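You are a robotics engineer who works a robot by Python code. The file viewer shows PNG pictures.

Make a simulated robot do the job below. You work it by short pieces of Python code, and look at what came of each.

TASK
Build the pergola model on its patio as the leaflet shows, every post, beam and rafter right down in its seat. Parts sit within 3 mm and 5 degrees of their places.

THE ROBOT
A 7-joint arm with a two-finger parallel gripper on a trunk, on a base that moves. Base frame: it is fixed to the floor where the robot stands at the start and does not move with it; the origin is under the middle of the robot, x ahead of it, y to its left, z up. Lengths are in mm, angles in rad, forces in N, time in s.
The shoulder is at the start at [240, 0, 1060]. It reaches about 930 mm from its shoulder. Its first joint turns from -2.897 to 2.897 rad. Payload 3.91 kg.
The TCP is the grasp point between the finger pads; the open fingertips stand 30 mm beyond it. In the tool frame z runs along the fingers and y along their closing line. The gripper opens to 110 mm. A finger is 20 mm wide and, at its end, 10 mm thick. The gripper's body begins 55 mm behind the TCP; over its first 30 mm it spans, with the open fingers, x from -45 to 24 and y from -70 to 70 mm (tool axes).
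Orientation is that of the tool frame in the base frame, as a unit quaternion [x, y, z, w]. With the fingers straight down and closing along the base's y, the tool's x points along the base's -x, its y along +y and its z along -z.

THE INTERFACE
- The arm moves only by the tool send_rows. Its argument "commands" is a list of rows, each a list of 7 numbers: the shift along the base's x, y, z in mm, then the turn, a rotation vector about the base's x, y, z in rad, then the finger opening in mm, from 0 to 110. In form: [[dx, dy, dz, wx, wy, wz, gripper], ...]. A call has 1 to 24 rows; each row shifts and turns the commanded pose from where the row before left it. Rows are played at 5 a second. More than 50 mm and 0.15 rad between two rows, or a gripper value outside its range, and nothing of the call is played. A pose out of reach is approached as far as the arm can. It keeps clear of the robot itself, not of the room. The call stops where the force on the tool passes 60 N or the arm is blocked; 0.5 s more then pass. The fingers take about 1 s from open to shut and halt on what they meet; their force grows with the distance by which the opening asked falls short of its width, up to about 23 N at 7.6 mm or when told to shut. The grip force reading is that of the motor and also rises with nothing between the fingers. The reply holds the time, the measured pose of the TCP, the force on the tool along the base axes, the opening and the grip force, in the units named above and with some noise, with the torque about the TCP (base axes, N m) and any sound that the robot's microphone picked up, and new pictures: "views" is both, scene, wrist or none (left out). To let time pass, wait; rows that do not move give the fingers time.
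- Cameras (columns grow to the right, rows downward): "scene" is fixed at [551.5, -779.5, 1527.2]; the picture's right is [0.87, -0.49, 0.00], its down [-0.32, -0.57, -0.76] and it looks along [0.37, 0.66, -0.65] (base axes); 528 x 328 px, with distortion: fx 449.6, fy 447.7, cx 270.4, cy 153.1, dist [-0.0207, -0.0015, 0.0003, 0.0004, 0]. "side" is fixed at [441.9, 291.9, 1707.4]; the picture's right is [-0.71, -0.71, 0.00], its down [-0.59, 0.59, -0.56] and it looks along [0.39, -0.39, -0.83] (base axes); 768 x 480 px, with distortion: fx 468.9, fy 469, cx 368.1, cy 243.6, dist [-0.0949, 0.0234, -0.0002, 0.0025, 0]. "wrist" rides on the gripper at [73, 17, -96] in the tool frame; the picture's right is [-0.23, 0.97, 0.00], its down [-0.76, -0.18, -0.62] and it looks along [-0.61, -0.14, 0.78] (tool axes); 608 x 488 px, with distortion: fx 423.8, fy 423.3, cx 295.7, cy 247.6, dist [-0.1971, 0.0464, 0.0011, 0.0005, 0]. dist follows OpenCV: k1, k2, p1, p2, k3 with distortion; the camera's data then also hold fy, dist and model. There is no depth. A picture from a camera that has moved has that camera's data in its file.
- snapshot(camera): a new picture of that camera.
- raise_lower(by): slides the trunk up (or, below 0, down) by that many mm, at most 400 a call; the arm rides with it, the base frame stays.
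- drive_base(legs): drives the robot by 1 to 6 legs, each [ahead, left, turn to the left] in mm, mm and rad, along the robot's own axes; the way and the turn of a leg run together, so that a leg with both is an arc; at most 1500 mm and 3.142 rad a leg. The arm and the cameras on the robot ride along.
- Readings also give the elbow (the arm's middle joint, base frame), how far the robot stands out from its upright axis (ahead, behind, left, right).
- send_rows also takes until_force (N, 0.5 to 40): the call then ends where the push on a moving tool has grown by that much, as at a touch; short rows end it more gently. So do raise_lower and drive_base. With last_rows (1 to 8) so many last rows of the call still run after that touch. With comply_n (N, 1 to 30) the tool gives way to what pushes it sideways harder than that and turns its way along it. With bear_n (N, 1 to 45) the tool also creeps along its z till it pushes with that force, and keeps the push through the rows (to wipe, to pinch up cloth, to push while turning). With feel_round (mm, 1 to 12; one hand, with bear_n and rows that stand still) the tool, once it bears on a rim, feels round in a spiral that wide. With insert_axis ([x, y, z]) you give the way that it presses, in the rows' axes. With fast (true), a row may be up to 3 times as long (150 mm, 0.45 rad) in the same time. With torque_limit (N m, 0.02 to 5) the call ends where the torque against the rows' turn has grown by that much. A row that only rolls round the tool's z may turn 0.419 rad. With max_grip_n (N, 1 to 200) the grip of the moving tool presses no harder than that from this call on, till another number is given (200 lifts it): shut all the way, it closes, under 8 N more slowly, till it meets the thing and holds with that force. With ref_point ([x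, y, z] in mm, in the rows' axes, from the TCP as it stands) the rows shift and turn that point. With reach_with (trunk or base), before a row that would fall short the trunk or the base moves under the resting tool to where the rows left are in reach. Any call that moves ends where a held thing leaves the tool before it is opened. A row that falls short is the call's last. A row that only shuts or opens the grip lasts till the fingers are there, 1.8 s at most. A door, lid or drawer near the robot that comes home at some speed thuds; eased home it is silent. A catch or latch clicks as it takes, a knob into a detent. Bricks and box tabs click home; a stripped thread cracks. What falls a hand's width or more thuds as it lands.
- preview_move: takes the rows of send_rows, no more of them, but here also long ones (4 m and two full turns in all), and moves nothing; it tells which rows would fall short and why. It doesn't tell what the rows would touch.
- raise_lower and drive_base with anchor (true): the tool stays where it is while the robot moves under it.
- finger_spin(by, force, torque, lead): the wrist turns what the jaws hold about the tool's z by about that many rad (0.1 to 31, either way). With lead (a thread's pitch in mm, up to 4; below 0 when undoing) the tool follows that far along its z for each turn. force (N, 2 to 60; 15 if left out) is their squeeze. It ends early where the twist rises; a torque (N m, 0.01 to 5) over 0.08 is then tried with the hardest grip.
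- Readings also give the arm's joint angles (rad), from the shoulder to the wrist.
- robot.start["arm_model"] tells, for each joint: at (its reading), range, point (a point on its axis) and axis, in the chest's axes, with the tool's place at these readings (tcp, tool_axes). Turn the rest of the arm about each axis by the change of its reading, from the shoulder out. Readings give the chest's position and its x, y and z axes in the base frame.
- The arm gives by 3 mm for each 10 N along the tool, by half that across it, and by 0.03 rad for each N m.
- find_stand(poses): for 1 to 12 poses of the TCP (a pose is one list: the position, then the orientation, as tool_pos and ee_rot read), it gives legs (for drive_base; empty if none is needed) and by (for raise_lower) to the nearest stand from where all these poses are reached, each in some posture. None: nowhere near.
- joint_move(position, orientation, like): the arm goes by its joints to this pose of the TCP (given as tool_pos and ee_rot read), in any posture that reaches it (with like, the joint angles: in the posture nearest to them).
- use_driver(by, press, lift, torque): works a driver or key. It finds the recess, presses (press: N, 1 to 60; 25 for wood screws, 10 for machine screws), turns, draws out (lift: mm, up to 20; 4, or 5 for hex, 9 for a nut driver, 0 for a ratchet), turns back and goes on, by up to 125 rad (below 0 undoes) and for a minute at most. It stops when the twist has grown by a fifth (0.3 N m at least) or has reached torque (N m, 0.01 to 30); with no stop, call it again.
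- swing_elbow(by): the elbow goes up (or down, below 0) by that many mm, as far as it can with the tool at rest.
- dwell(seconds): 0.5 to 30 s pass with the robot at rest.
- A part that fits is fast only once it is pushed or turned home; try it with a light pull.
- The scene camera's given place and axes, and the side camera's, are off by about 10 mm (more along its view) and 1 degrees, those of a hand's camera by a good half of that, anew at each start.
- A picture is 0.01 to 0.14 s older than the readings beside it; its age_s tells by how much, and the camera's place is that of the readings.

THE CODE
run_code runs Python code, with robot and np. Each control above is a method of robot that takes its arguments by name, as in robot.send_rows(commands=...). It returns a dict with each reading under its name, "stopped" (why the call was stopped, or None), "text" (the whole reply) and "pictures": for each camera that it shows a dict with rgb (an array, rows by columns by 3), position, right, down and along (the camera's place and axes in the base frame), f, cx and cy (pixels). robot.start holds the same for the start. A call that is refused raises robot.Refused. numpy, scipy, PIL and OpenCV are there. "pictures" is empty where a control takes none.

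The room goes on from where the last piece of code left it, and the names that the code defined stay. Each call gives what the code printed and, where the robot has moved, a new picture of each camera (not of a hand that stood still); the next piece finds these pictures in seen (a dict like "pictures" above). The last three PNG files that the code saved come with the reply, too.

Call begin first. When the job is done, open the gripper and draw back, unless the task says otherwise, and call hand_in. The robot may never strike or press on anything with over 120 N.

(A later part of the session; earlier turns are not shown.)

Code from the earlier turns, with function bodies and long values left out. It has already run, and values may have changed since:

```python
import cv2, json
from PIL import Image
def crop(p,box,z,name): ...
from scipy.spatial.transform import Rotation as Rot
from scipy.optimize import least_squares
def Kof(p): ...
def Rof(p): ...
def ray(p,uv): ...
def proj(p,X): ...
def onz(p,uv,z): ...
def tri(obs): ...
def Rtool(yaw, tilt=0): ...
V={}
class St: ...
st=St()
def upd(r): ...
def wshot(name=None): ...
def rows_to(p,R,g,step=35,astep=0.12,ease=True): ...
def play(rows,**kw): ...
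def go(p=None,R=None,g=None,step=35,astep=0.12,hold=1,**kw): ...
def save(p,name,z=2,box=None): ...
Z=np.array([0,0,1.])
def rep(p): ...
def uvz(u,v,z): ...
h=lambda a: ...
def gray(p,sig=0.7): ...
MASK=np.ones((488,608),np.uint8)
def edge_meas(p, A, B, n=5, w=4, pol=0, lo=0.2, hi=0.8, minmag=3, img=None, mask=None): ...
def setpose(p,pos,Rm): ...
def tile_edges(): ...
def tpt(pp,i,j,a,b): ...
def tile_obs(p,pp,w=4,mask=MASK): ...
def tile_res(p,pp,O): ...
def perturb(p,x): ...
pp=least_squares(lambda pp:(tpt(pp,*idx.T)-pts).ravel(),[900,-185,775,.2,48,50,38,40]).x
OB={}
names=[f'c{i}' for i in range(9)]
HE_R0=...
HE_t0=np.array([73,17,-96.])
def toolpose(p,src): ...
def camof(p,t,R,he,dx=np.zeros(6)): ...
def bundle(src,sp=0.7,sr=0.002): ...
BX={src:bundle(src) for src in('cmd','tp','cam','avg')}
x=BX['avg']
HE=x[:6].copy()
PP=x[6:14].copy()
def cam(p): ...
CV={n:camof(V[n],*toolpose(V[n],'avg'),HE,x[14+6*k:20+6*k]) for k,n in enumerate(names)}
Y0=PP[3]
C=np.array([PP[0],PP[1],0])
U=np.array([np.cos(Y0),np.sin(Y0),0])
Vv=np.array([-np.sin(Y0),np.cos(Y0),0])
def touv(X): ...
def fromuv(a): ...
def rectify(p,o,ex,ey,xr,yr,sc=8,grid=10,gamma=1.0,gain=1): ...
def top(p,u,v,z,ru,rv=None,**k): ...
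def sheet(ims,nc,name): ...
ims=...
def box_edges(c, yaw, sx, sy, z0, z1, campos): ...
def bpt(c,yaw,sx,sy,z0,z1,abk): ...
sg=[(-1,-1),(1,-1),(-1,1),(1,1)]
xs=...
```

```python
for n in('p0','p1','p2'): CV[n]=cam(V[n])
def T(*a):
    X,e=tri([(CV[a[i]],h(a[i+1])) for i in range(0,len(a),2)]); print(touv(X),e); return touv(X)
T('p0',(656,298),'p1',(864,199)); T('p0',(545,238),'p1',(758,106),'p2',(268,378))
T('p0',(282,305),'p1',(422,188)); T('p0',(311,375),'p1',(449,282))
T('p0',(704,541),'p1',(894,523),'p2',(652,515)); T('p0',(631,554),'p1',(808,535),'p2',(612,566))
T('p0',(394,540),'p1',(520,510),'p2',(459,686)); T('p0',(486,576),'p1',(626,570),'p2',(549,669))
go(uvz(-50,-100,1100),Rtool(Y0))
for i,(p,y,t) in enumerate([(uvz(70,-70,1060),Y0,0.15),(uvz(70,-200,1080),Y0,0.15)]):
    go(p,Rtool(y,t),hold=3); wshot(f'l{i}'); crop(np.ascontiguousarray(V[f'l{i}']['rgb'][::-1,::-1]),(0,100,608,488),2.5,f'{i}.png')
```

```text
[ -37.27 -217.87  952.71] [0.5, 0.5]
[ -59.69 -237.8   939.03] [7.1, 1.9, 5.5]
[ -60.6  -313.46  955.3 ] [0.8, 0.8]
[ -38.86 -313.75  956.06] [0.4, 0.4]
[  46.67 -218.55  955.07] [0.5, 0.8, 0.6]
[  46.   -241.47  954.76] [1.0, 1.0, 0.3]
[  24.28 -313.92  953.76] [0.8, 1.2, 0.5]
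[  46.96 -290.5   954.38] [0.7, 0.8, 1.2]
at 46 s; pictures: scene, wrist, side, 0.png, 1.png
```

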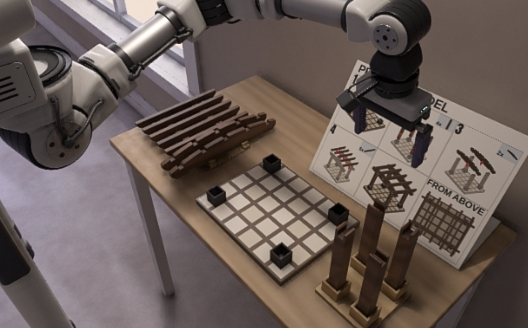

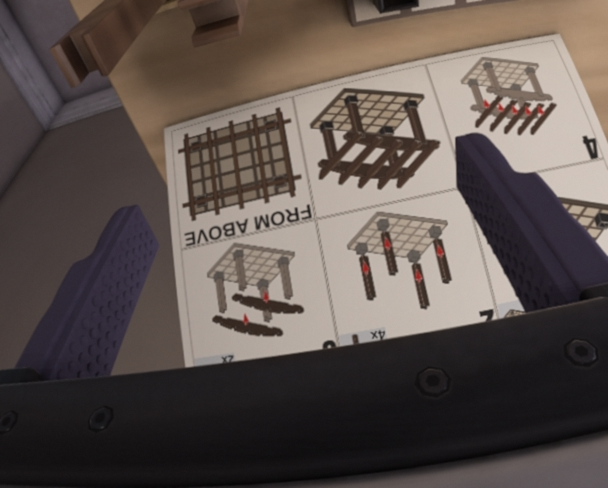

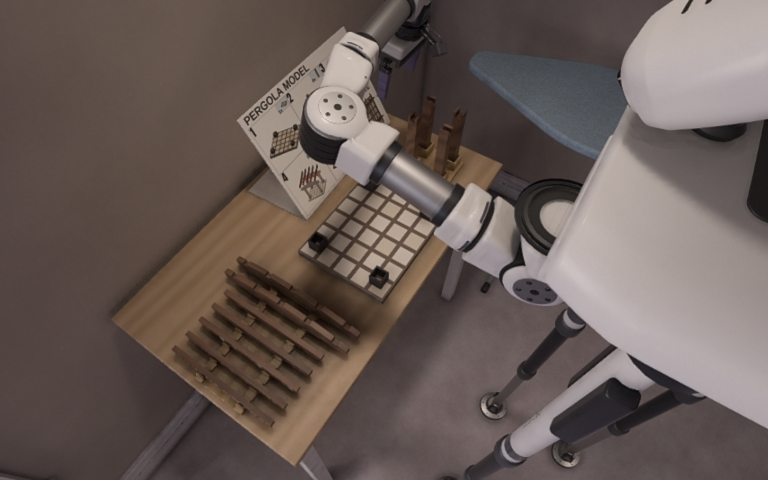

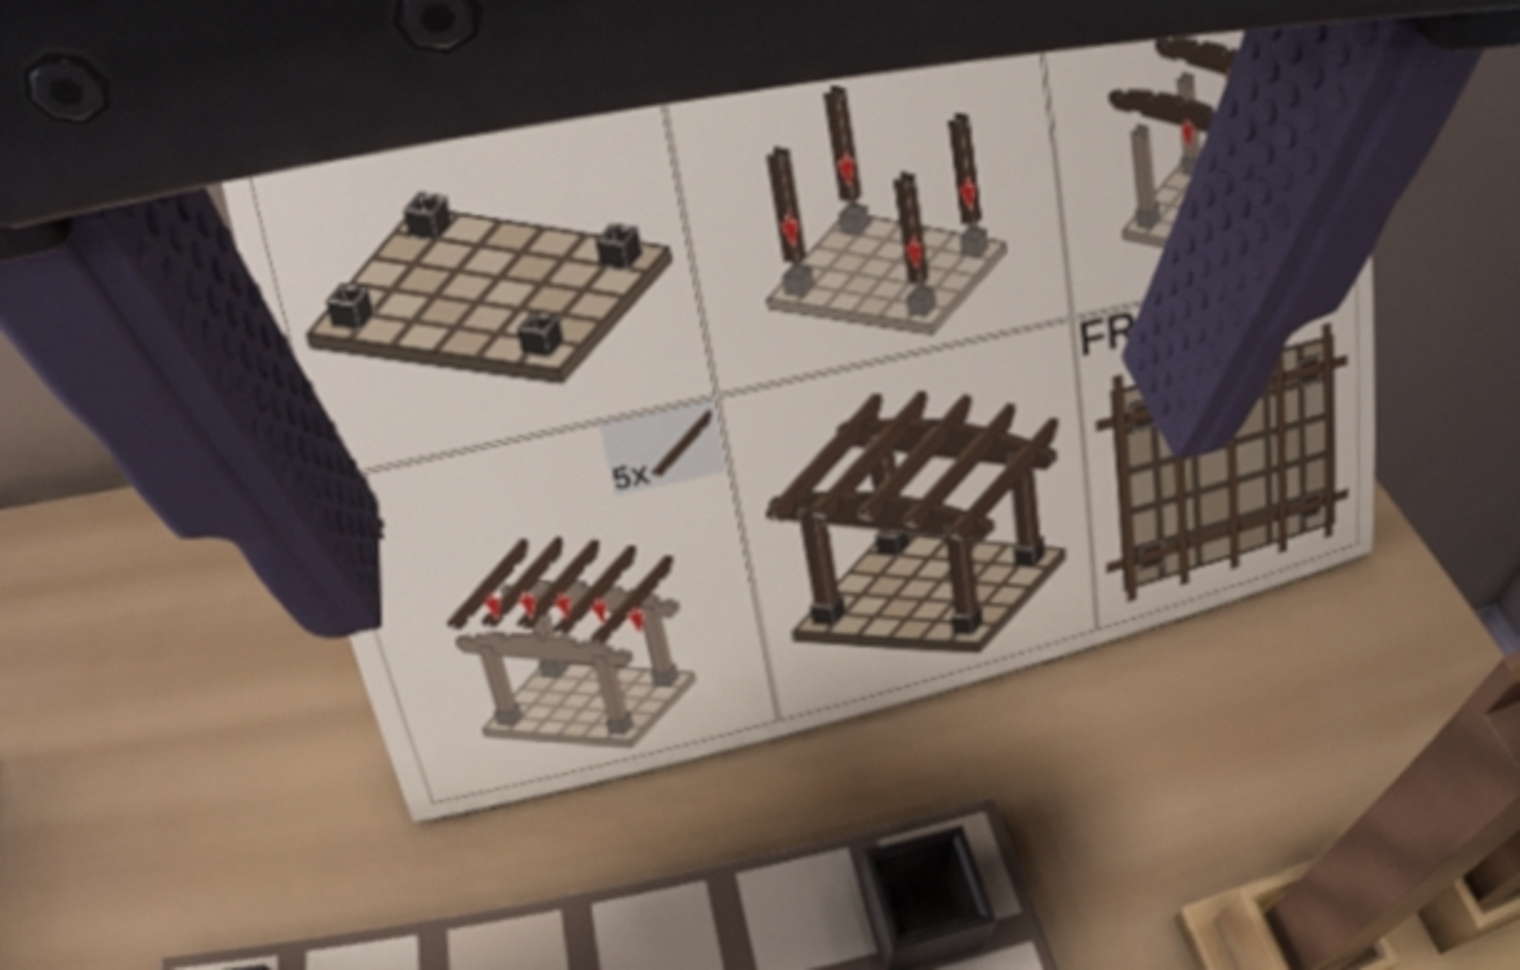

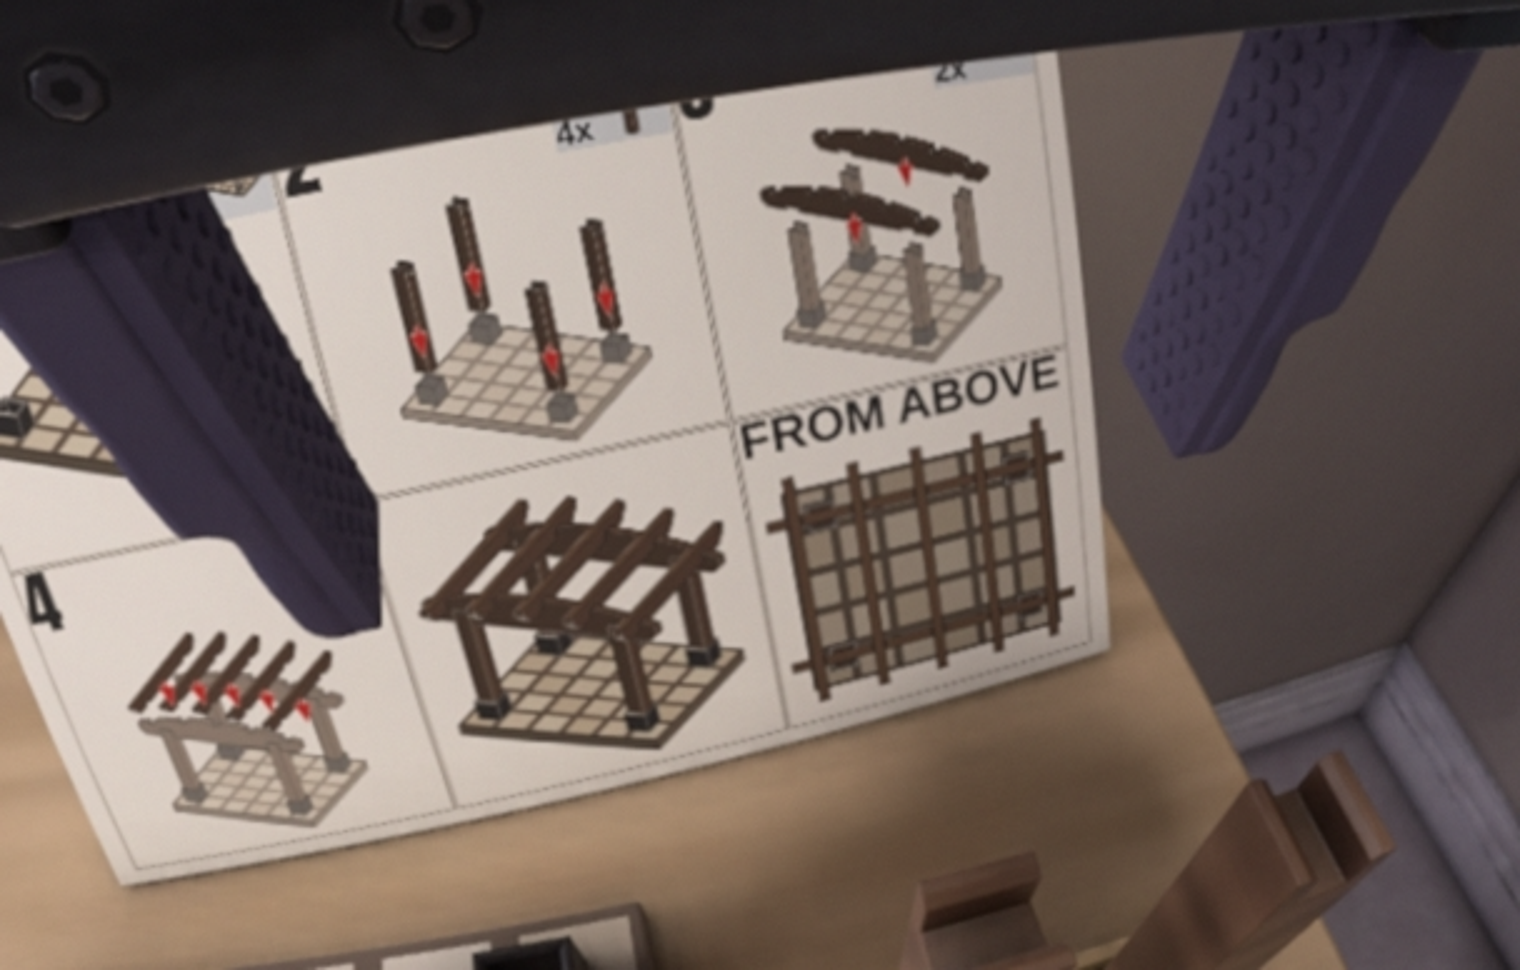

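```python
POST={'NL':[-49,-230],'NR':[-49.5,-302],'FL':[35,-230],'FR':[35.5,-302]}
ims=[top(CV[n],*POST[k],955,22,sc=7.5,gamma=0.6,grid=5) for n in ('p0','p1','p2') for k in POST]
sheet(ims,4,'a.png')
```

```text
at 46 s; pictures: a.png
```

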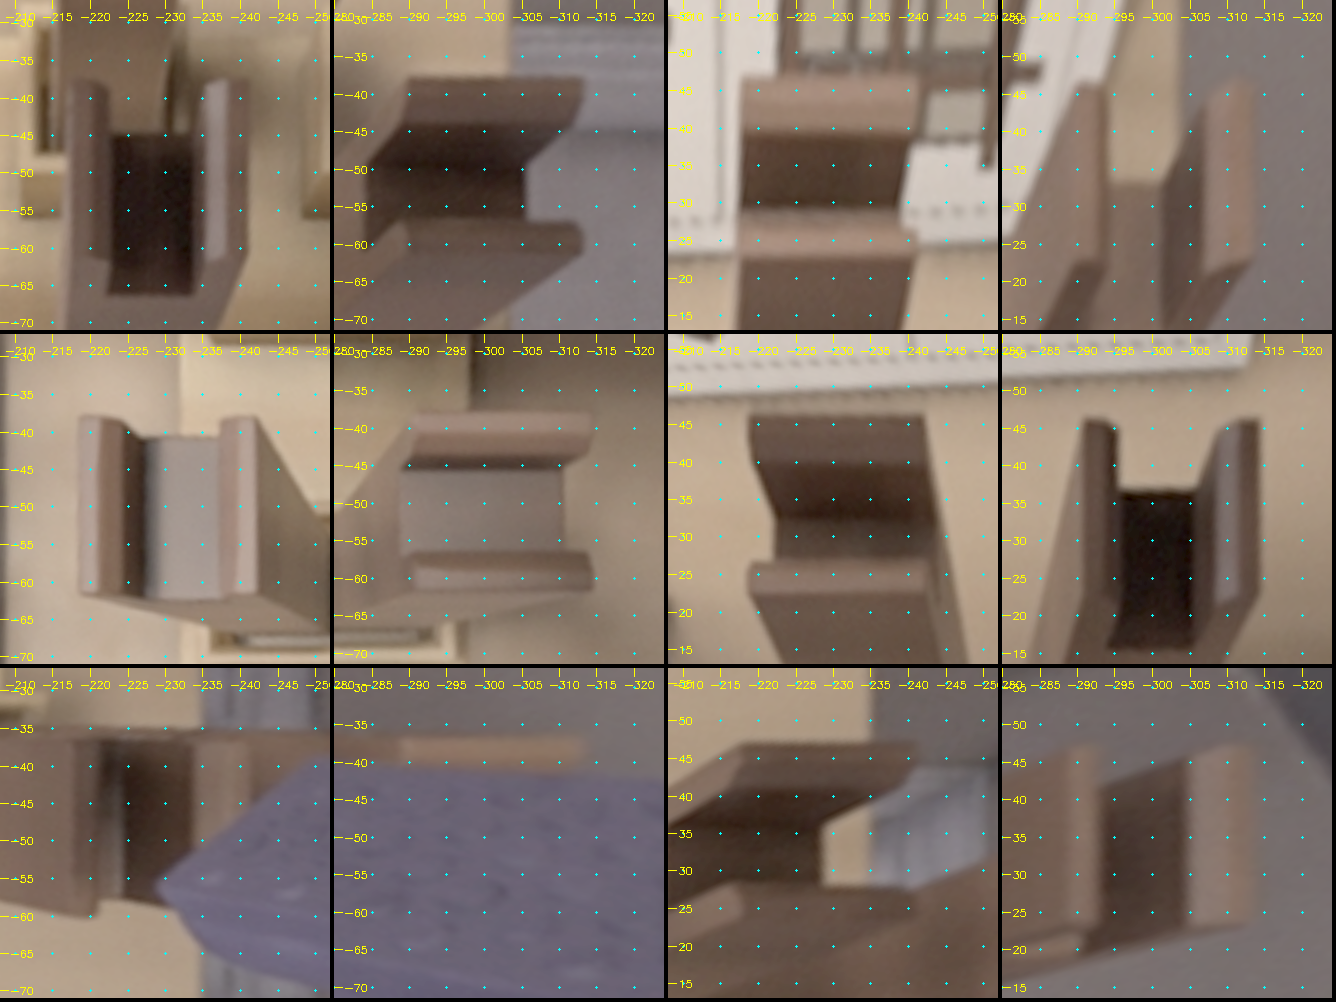

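```python
go(uvz(-20,-100,1080),Rtool(Y0))
for i,(p,y,t) in enumerate([(uvz(-40,260,1000),Y0,-0.2),(uvz(-40,410,980),Y0,-0.2),(uvz(30,370,1000),Y0+np.pi/2,-0.2),(uvz(40,190,980),Y0+np.pi/2,0),(uvz(40,70,900),Y0+np.pi/2,0.3)]):
    if i==4: go(uvz(40,70,980),Rtool(y,t))
    go(p,Rtool(y,t),hold=3); CV[f'r{i}']=cam(wshot(f'r{i}')); print(st.r['joint angles'],st.p-st.cp)
for i in(0,1,4): save(V[f'r{i}'],f'{i}.png')
```

```text
[-1.457, 1.719, 1.449, 2.164, 1.251, 1.74, 2.41] [1.71 1.09 1.6 ]
[-1.625, 1.674, 1.511, 1.92, 1.4, 1.784, 2.836] [ 1.33 -1.63  1.2 ]
[-1.548, 1.756, 1.525, 1.813, 1.185, 1.522, 1.302] [2.3 0.1 1.8]
[-1.237, 1.876, 1.583, 2.101, 1.307, 1.407, 0.724] [ 1.72 -1.35  0.4 ]
[-0.733, 1.792, 1.794, 2.079, 1.56, 1.564, 0.248] [ 2.84 -1.23  2.2 ]
at 64 s; pictures: scene, wrist, side, 0.png, 1.png, 4.png
```

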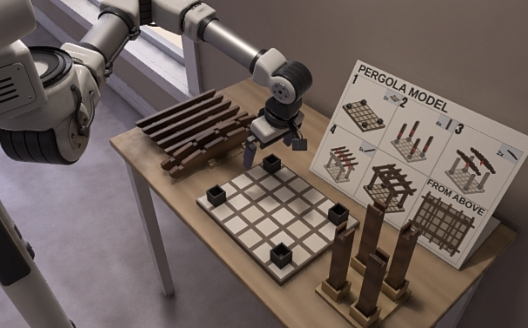

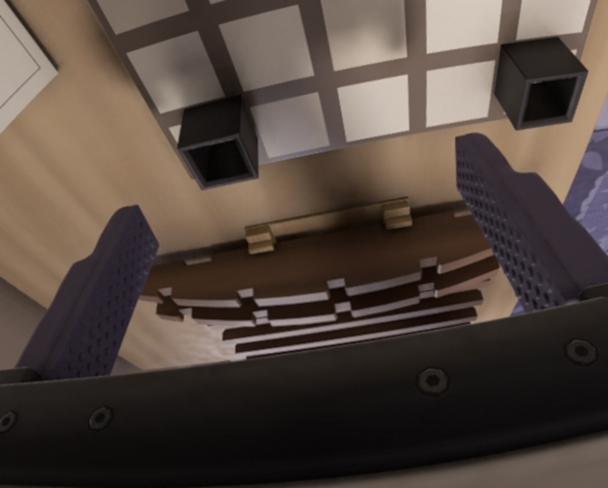

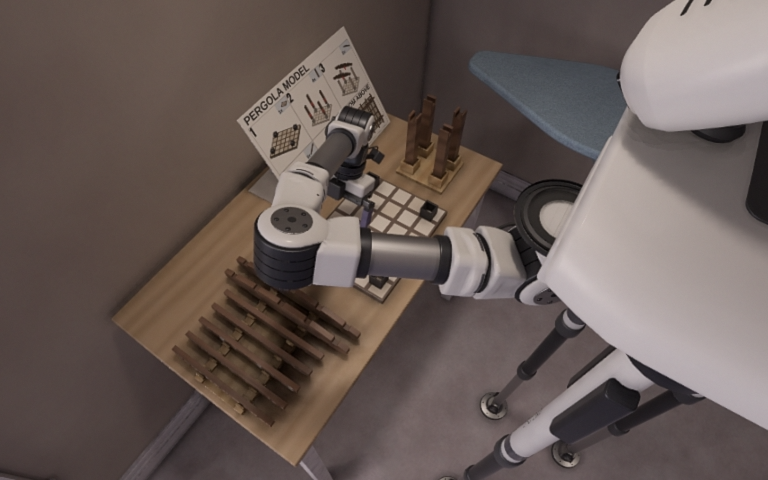

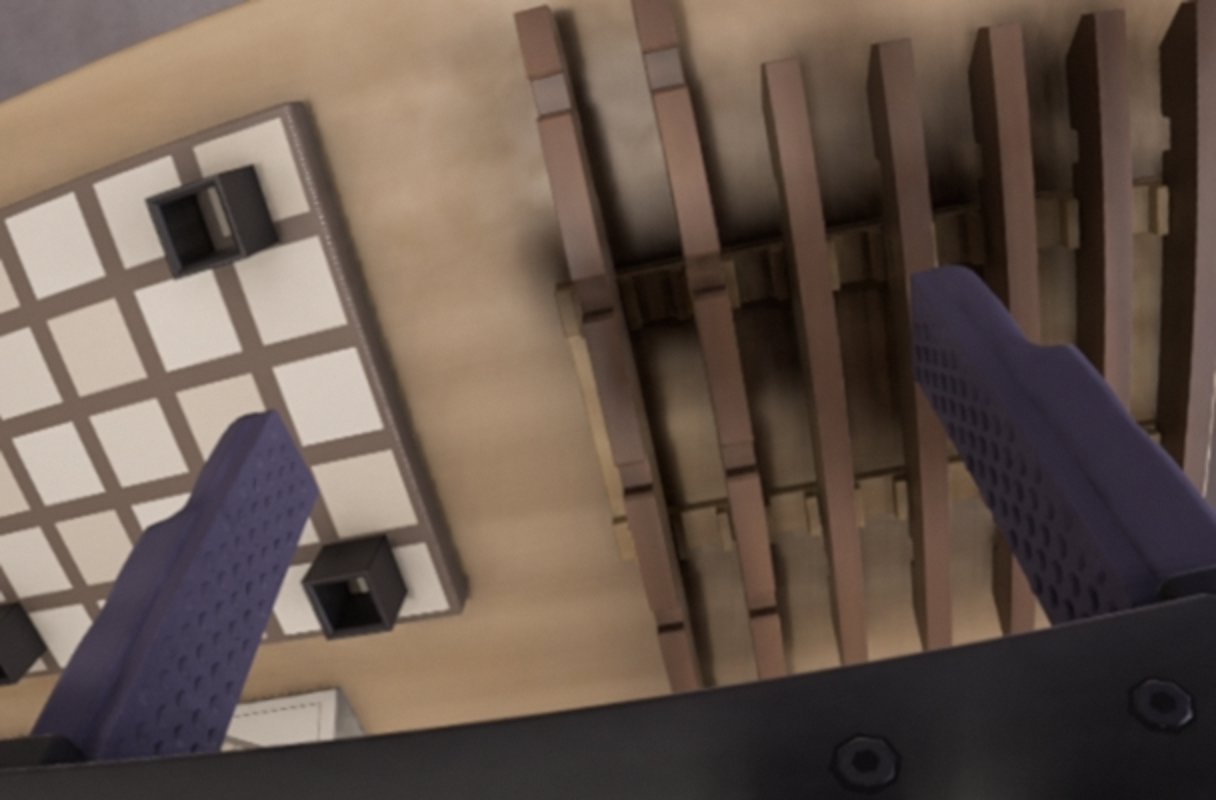

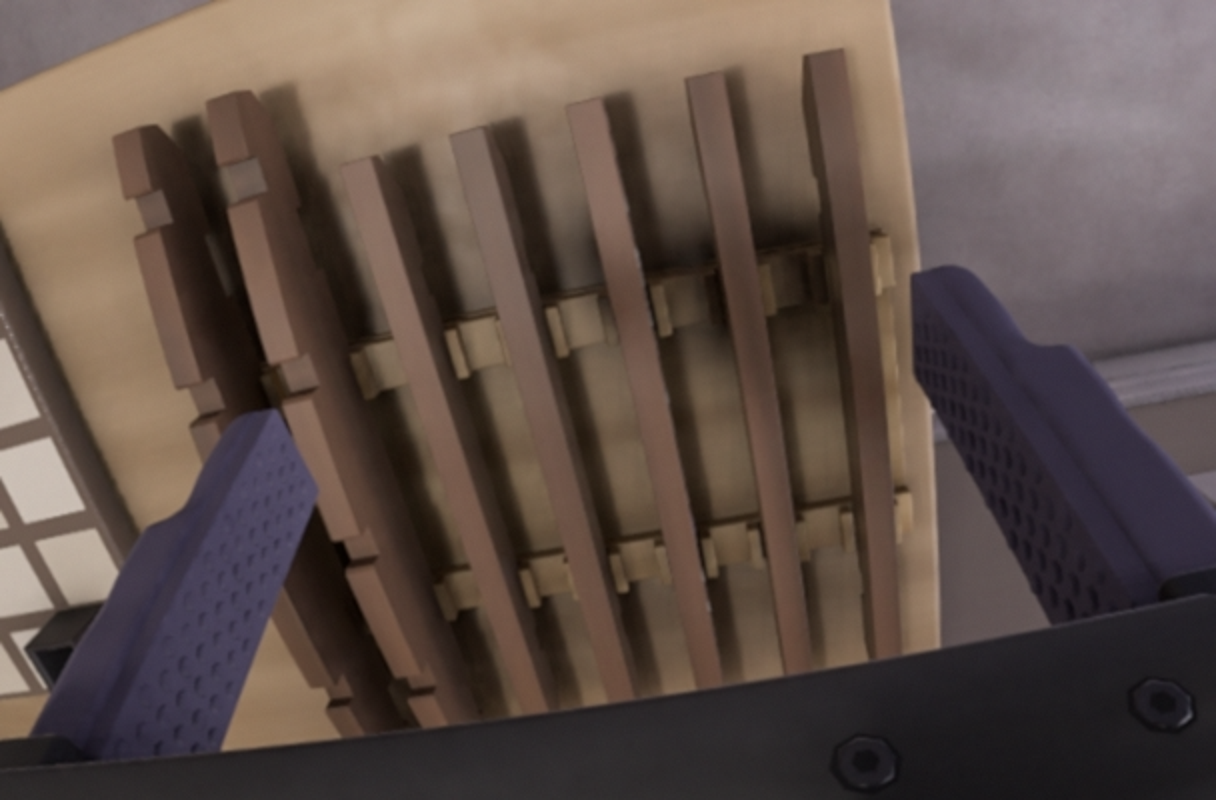

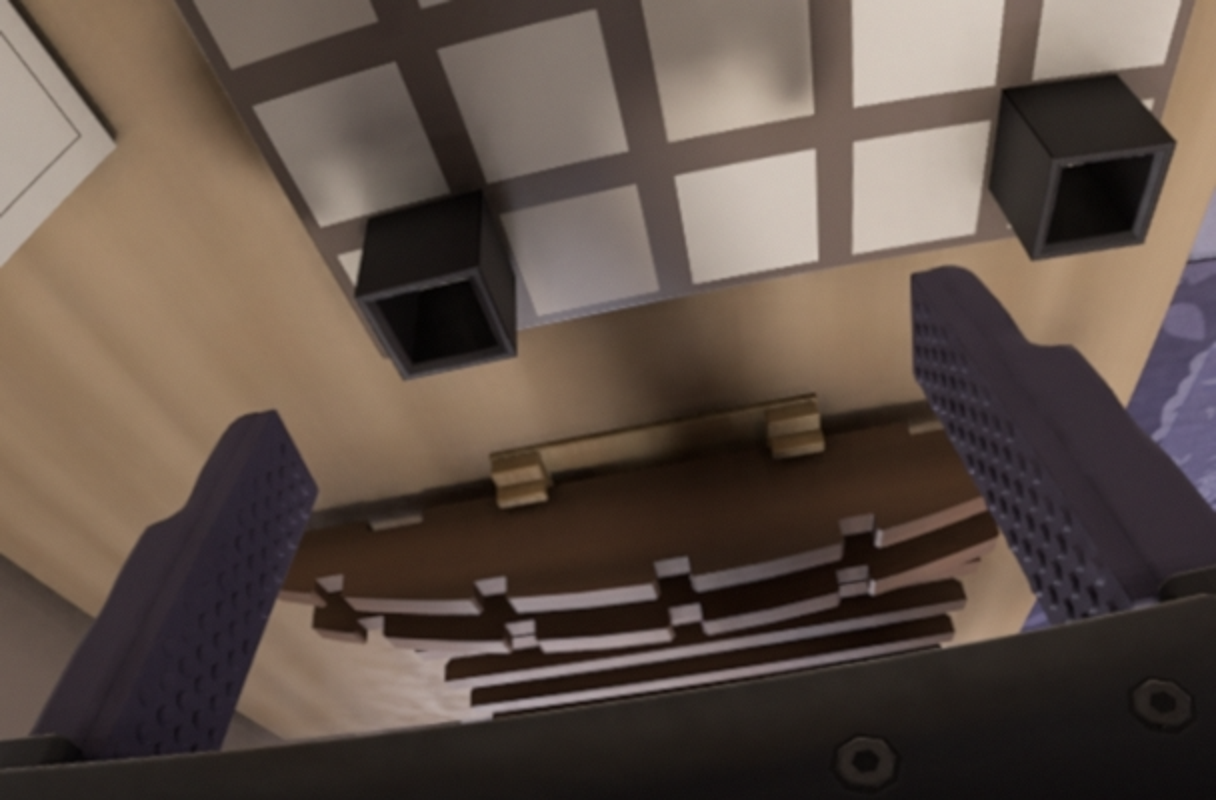

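```python
save(V['r2'],'2.png'); save(V['r3'],'3.png')
T('r0',(763,66),'r1',(342,167)); T('r0',(799,58),'r1',(373,157)); T('r0',(975,30),'r1',(567,106)); T('r0',(1083,14),'r1',(686,79));
T('r0',(515,15),'r1',(112,138)); T('r0',(537,117),'r1',(134,238));
```

```text
[-88.53 323.46 793.64] [0.0, 0.0]
[-88.94 335.91 795.81] [0.0, 0.0]
[-88.79 403.22 785.54] [0.1, 0.1]
[-89.2  444.04 788.34] [0.2, 0.2]
[-123.56  243.93  797.26] [0.0, 0.0]
[-87.68 243.94 806.33] [0.5, 0.5]
at 64 s; pictures: 2.png, 3.png
```

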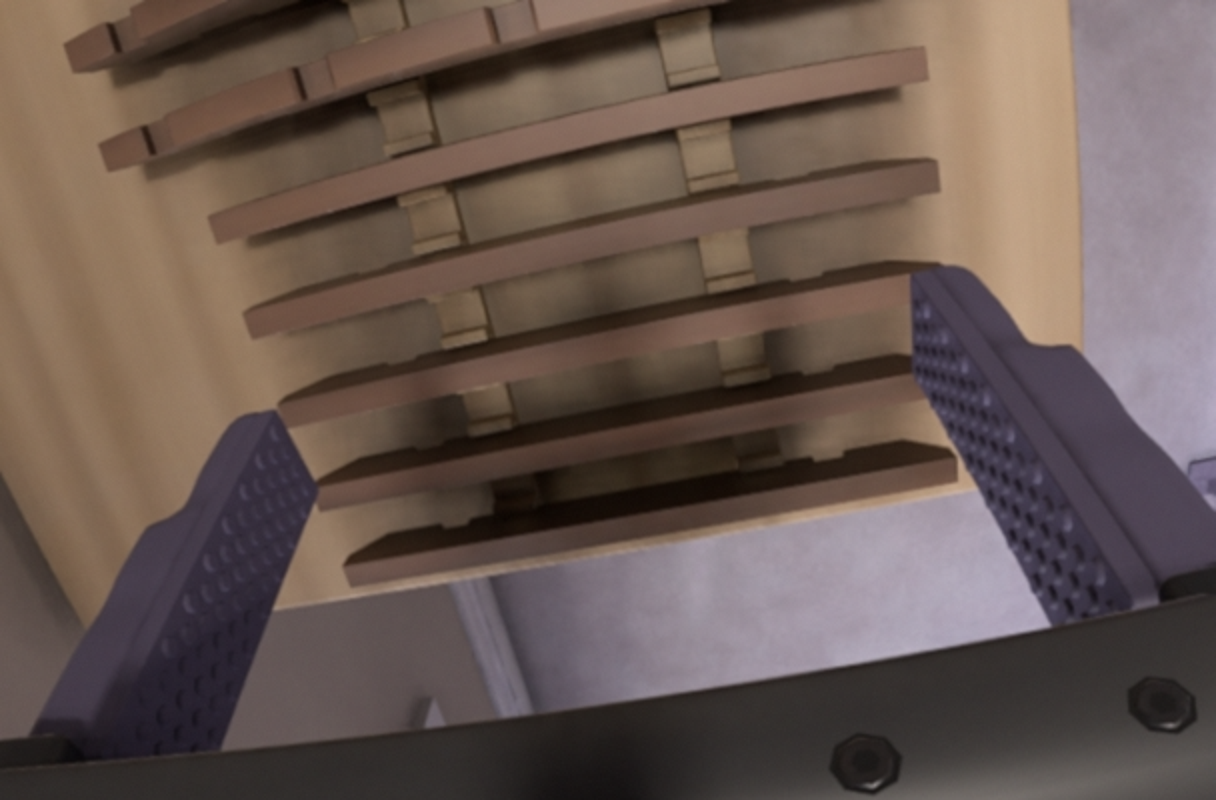

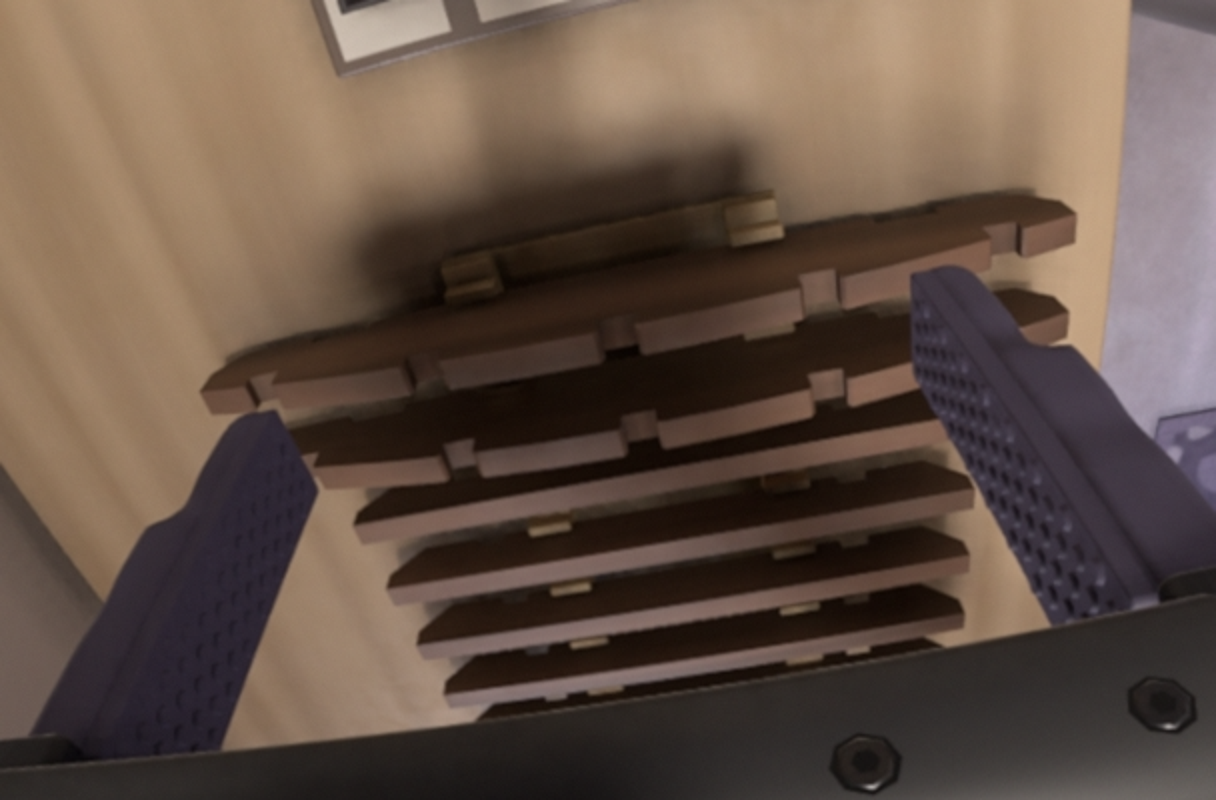

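```python
T('r0',(763,66),'r1',(342,167),'r2',(924,47)); T('r0',(799,58),'r1',(373,157),'r2',(929,79)); T('r1',(806,57),'r2',(956,455)); T('r1',(844,49),'r2',(957,483));
T('r2',(208,217),'r3',(354,524));T('r2',(218,243),'r3',(362,544));T('r2',(244,317),'r3',(387,586))
T('r0',(515,15),'r1',(112,138),'r3',(1075,213));T('r2',(64,46),'r3',(201,391))
def side(p,v,ur,zr,**k): return rectify(p,C+Vv*v,U,Z,ur,zr,**k)
sheet([side(CV[n],244,(-135,235),(835,755),sc=4,gamma=.6) for n in('r3','r4','c6','c7')],1,'a.png')
sheet([top(CV[n],50,370,795,190,135,sc=2.7,gamma=.7,grid=20) for n in('r1','r2')],2,'b.png')
```

```text
[-88.51 323.23 793.2 ] [0.3, 0.1, 0.4]
[-88.82 335.22 794.13] [1.0, 0.2, 1.1]
[-88.54 483.84 792.46] [0.2, 0.2]
[-88.74 496.89 792.49] [0.5, 0.5]
[181.19 323.03 795.64] [1.0, 1.0]
[180.86 333.62 796.95] [0.4, 0.4]
[182.91 364.95 792.39] [1.1, 1.1]
[-123.74  243.41  796.1 ] [0.4, 0.2, 0.3]
[216.47 243.37 795.65] [1.0, 1.0]
at 64 s; pictures: a.png, b.png
```

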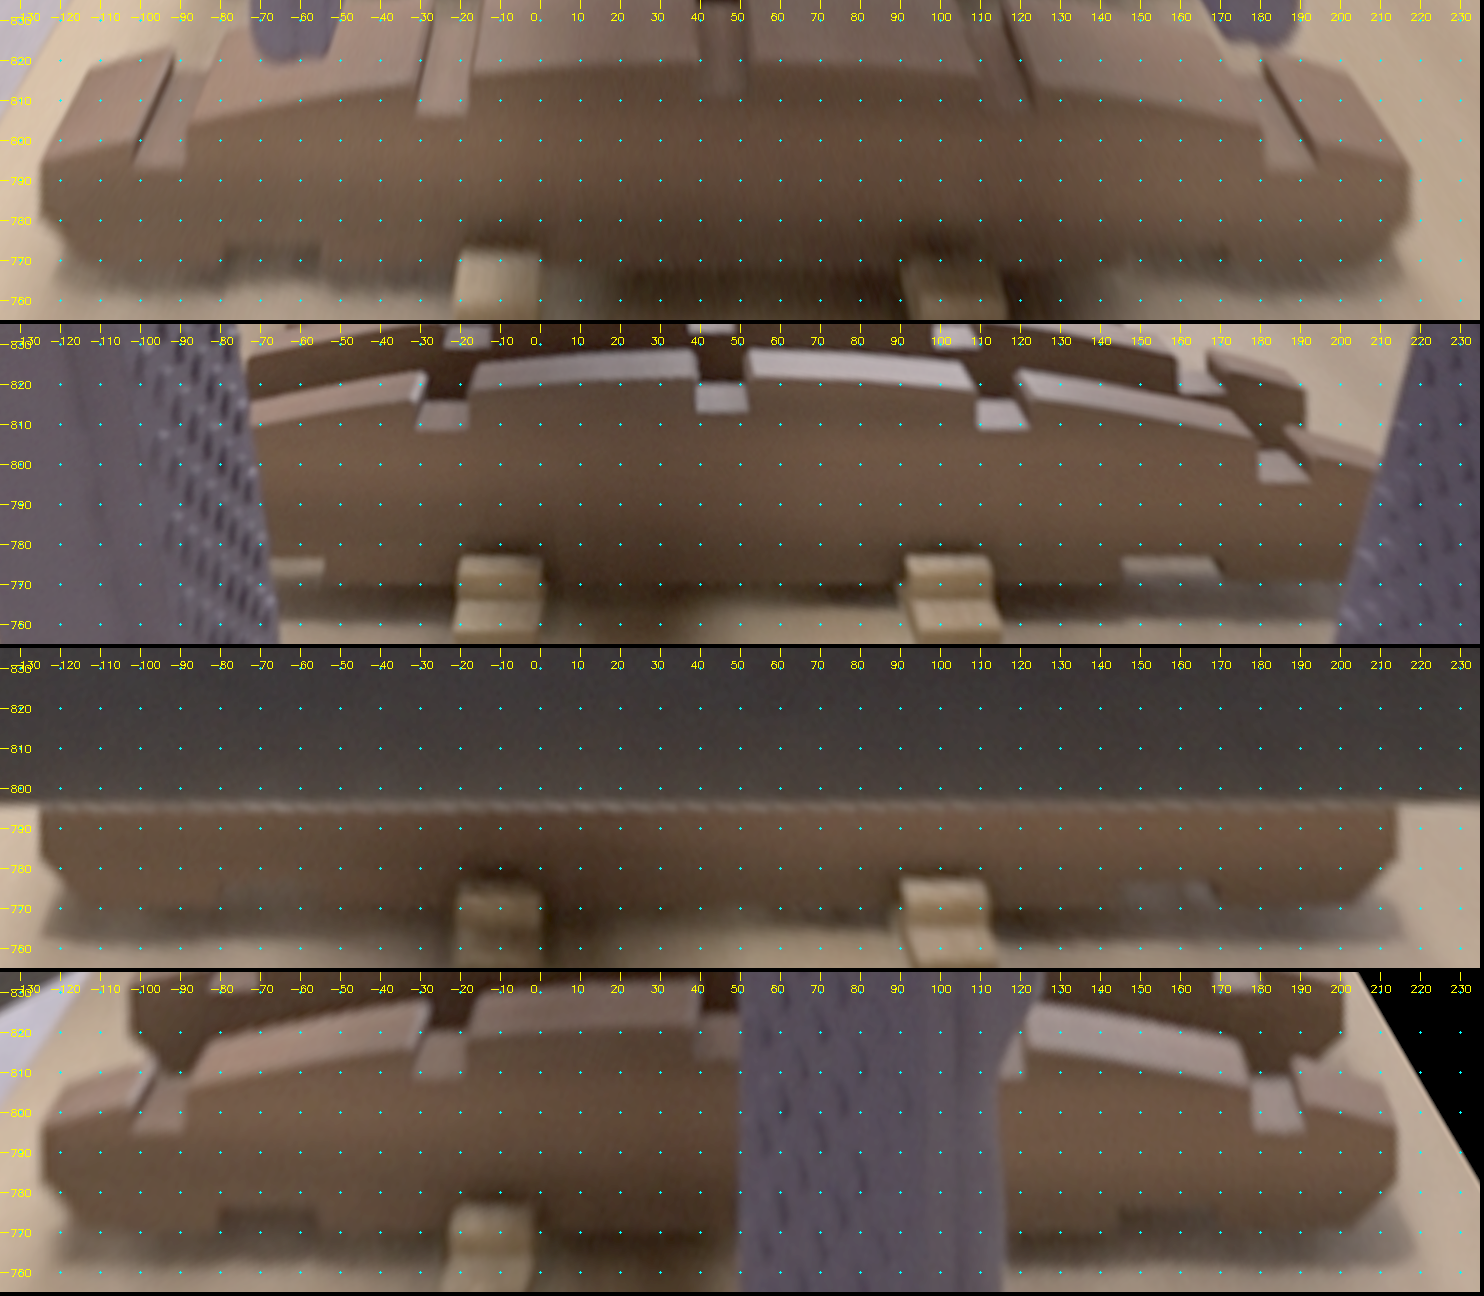

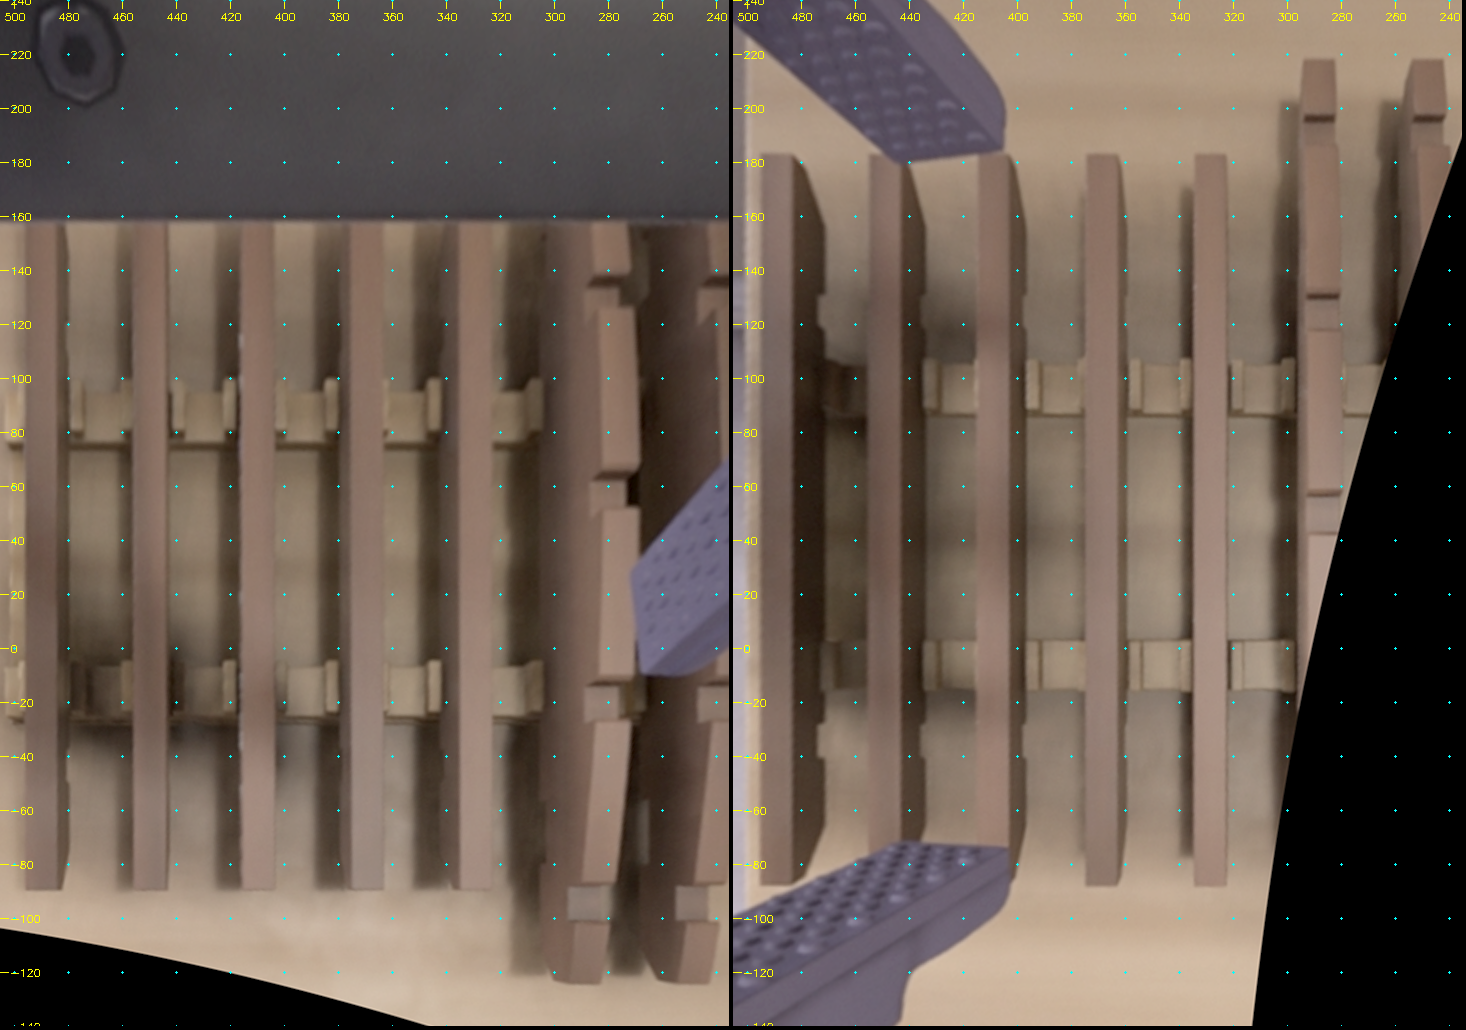

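```python
def sync(n=1):
    # set the commanded-pose estimate to the measured one
    p=wshot(); t,R=toolpose(p,'avg'); st.cp=t.copy(); st.cR=R; return p
def toolfromcam(q):
    R=Rot.from_matrix(Rof(q).T)*HE_R0.inv()*Rot.from_rotvec(HE[3:]).inv(); return q['position']-R.apply(HE_t0+HE[:3]),R
def ypr(R): return np.round((Rot.from_rotvec([0,0,-Y0])*R*Rtool(0).inv()).as_rotvec(),4).tolist()
def show(tag=''):
    p=wshot(); t,R=toolpose(p,'avg'); print(tag,'meas',touv(t),ypr(R),'cmd',touv(st.cp),'F',st.r['force'],st.r.get('mean force'),'gap',st.r['finger_gap']); return p
go(uvz(40,70,1060),st.cR); go(uvz(35,-100,1060),Rtool(Y0),g=46); show()
go(uvz(35,-229.6,1030),Rtool(Y0),hold=3); show(); go(uvz(35,-229.6,1000),hold=3); CV['p3']=cam(show())
for i in range(3): go(hold=1); show()
sheet([top(CV['p3'],*POST[k],954.5,22,sc=7.5,gamma=0.6,grid=5) for k in ('FL','FR')],2,'a.png')
```

```text
meas [  37.18 -100.18 1060.23] [0.0023, 0.0006, 0.0005] cmd [  35. -100. 1060.] F [0.4, -0.5, -0.4] None gap 45.9
 meas [  37.2  -229.74 1030.1 ] [0.0028, -0.0015, 0.0026] cmd [  35.  -229.6 1030. ] F [-0.1, -0.2, 0.3] [-0.16, 0.18, -0.09] gap 45.9
 meas [  37.59 -229.33  999.21] [0.0028, -0.001, 0.0024] cmd [  35.  -229.6 1000. ] F [-0.6, -0.9, 1.2] [0.11, 0.17, -0.07] gap 45.9
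 meas [  37.41 -229.29  999.42] [0.0028, -0.0011, 0.0024] cmd [  35.  -229.6 1000. ] F [-0.2, 0.0, -0.3] [-0.21, 0.22, -0.04] gap 45.9
 meas [  37.41 -229.3   999.47] [0.0028, -0.0011, 0.0025] cmd [  35.  -229.6 1000. ] F [0.4, 1.0, -0.3] [-0.09, -0.28, -0.07] gap 45.9
 meas [  37.41 -229.3   999.47] [0.0027, -0.0011, 0.0024] cmd [  35.  -229.6 1000. ] F [-0.2, -0.2, 0.4] [0.0, -0.16, 0.1] gap 45.9
at 75 s; pictures: scene, wrist, side, a.png
```

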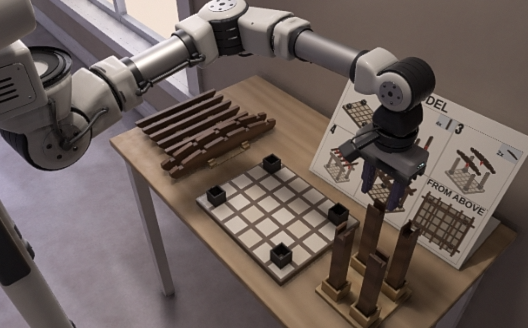

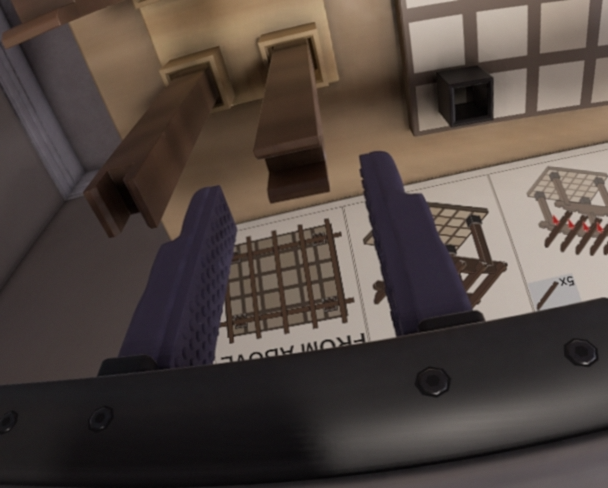

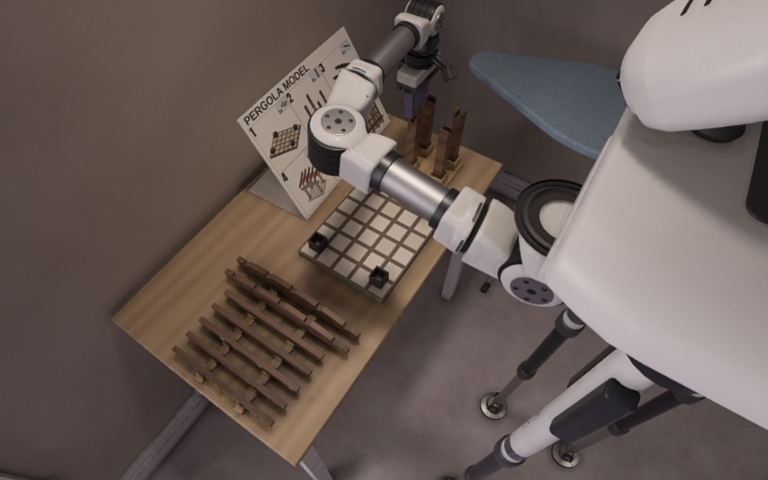

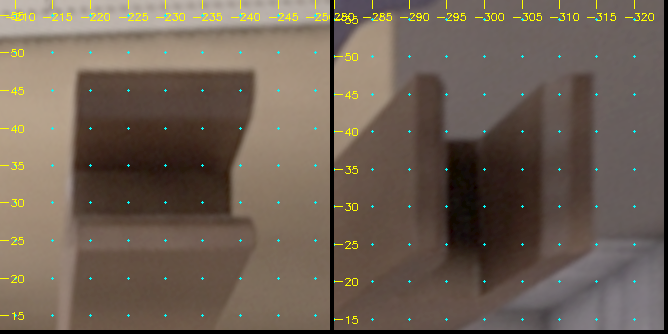

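```python
sync(); 
go(uvz(35.3,-229.7,975),Rtool(Y0),step=20); show()
go(uvz(35.3,-229.7,935),step=10,until_force=5); V['g0']=show()
def grip(g,n=1,**kw):
    st.g=g; return play([[0,0,0,0,0,0,g]]*n,**kw)
r=grip(0,3); print(r['text']); V['g1']=show()
save(V['g0'],'0.png');save(V['g1'],'1.png')
```

```text
meas [  34.85 -231.73  975.8 ] [0.0032, -0.0008, 0.002] cmd [  35.3 -229.7  975. ] F [0.6, -0.5, 0.0] None gap 45.9
 meas [  34.99 -231.08  936.47] [-0.0028, 0.0066, 0.0017] cmd [  35.3 -229.7  935. ] F [0.1, -0.9, 0.0] None gap 45.9
clock: 79.8
tool_pos: [977.7, -398.7, 937.1]
ee_rot: [-0.1, 0.995, -0.002, -0.003]
force: [0.1, 0.5, -0.2]
mean force: [0.05, 0.0, -0.26]
wrist_torque: [0.04, 0.03, 0.03]
finger_gap: 23.8
gripper_force: 22.3
joint angles: [-0.119, 1.639, 1.602, 1.67, 1.501, 1.531, 1.59]
elbow: [866.8, -56.0, 1152.5]
joints allow a turn about the tool's z of: [1.396, -4.538]
trunk travel left (down, up): [-644.0, 38.0]
robot x, y, heading: [281.5, -182.9, 0.197]
stands out: [690.0, 340.0, 340.0, 408.0]
chest position: [414.8, -153.3, 1129.6]
chest axes: [[0.9803, 0.1977, 0.0], [-0.1977, 0.9803, 0.0], [0.0, 0.0, 1.0]]
 meas [  35.01 -231.15  936.35] [-0.0025, 0.0067, 0.0017] cmd [  35.3 -229.7  935. ] F [0.1, 0.5, -0.2] [0.05, 0.0, -0.26] gap 23.8
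at 80 s; pictures: scene, wrist, side, 0.png, 1.png
```

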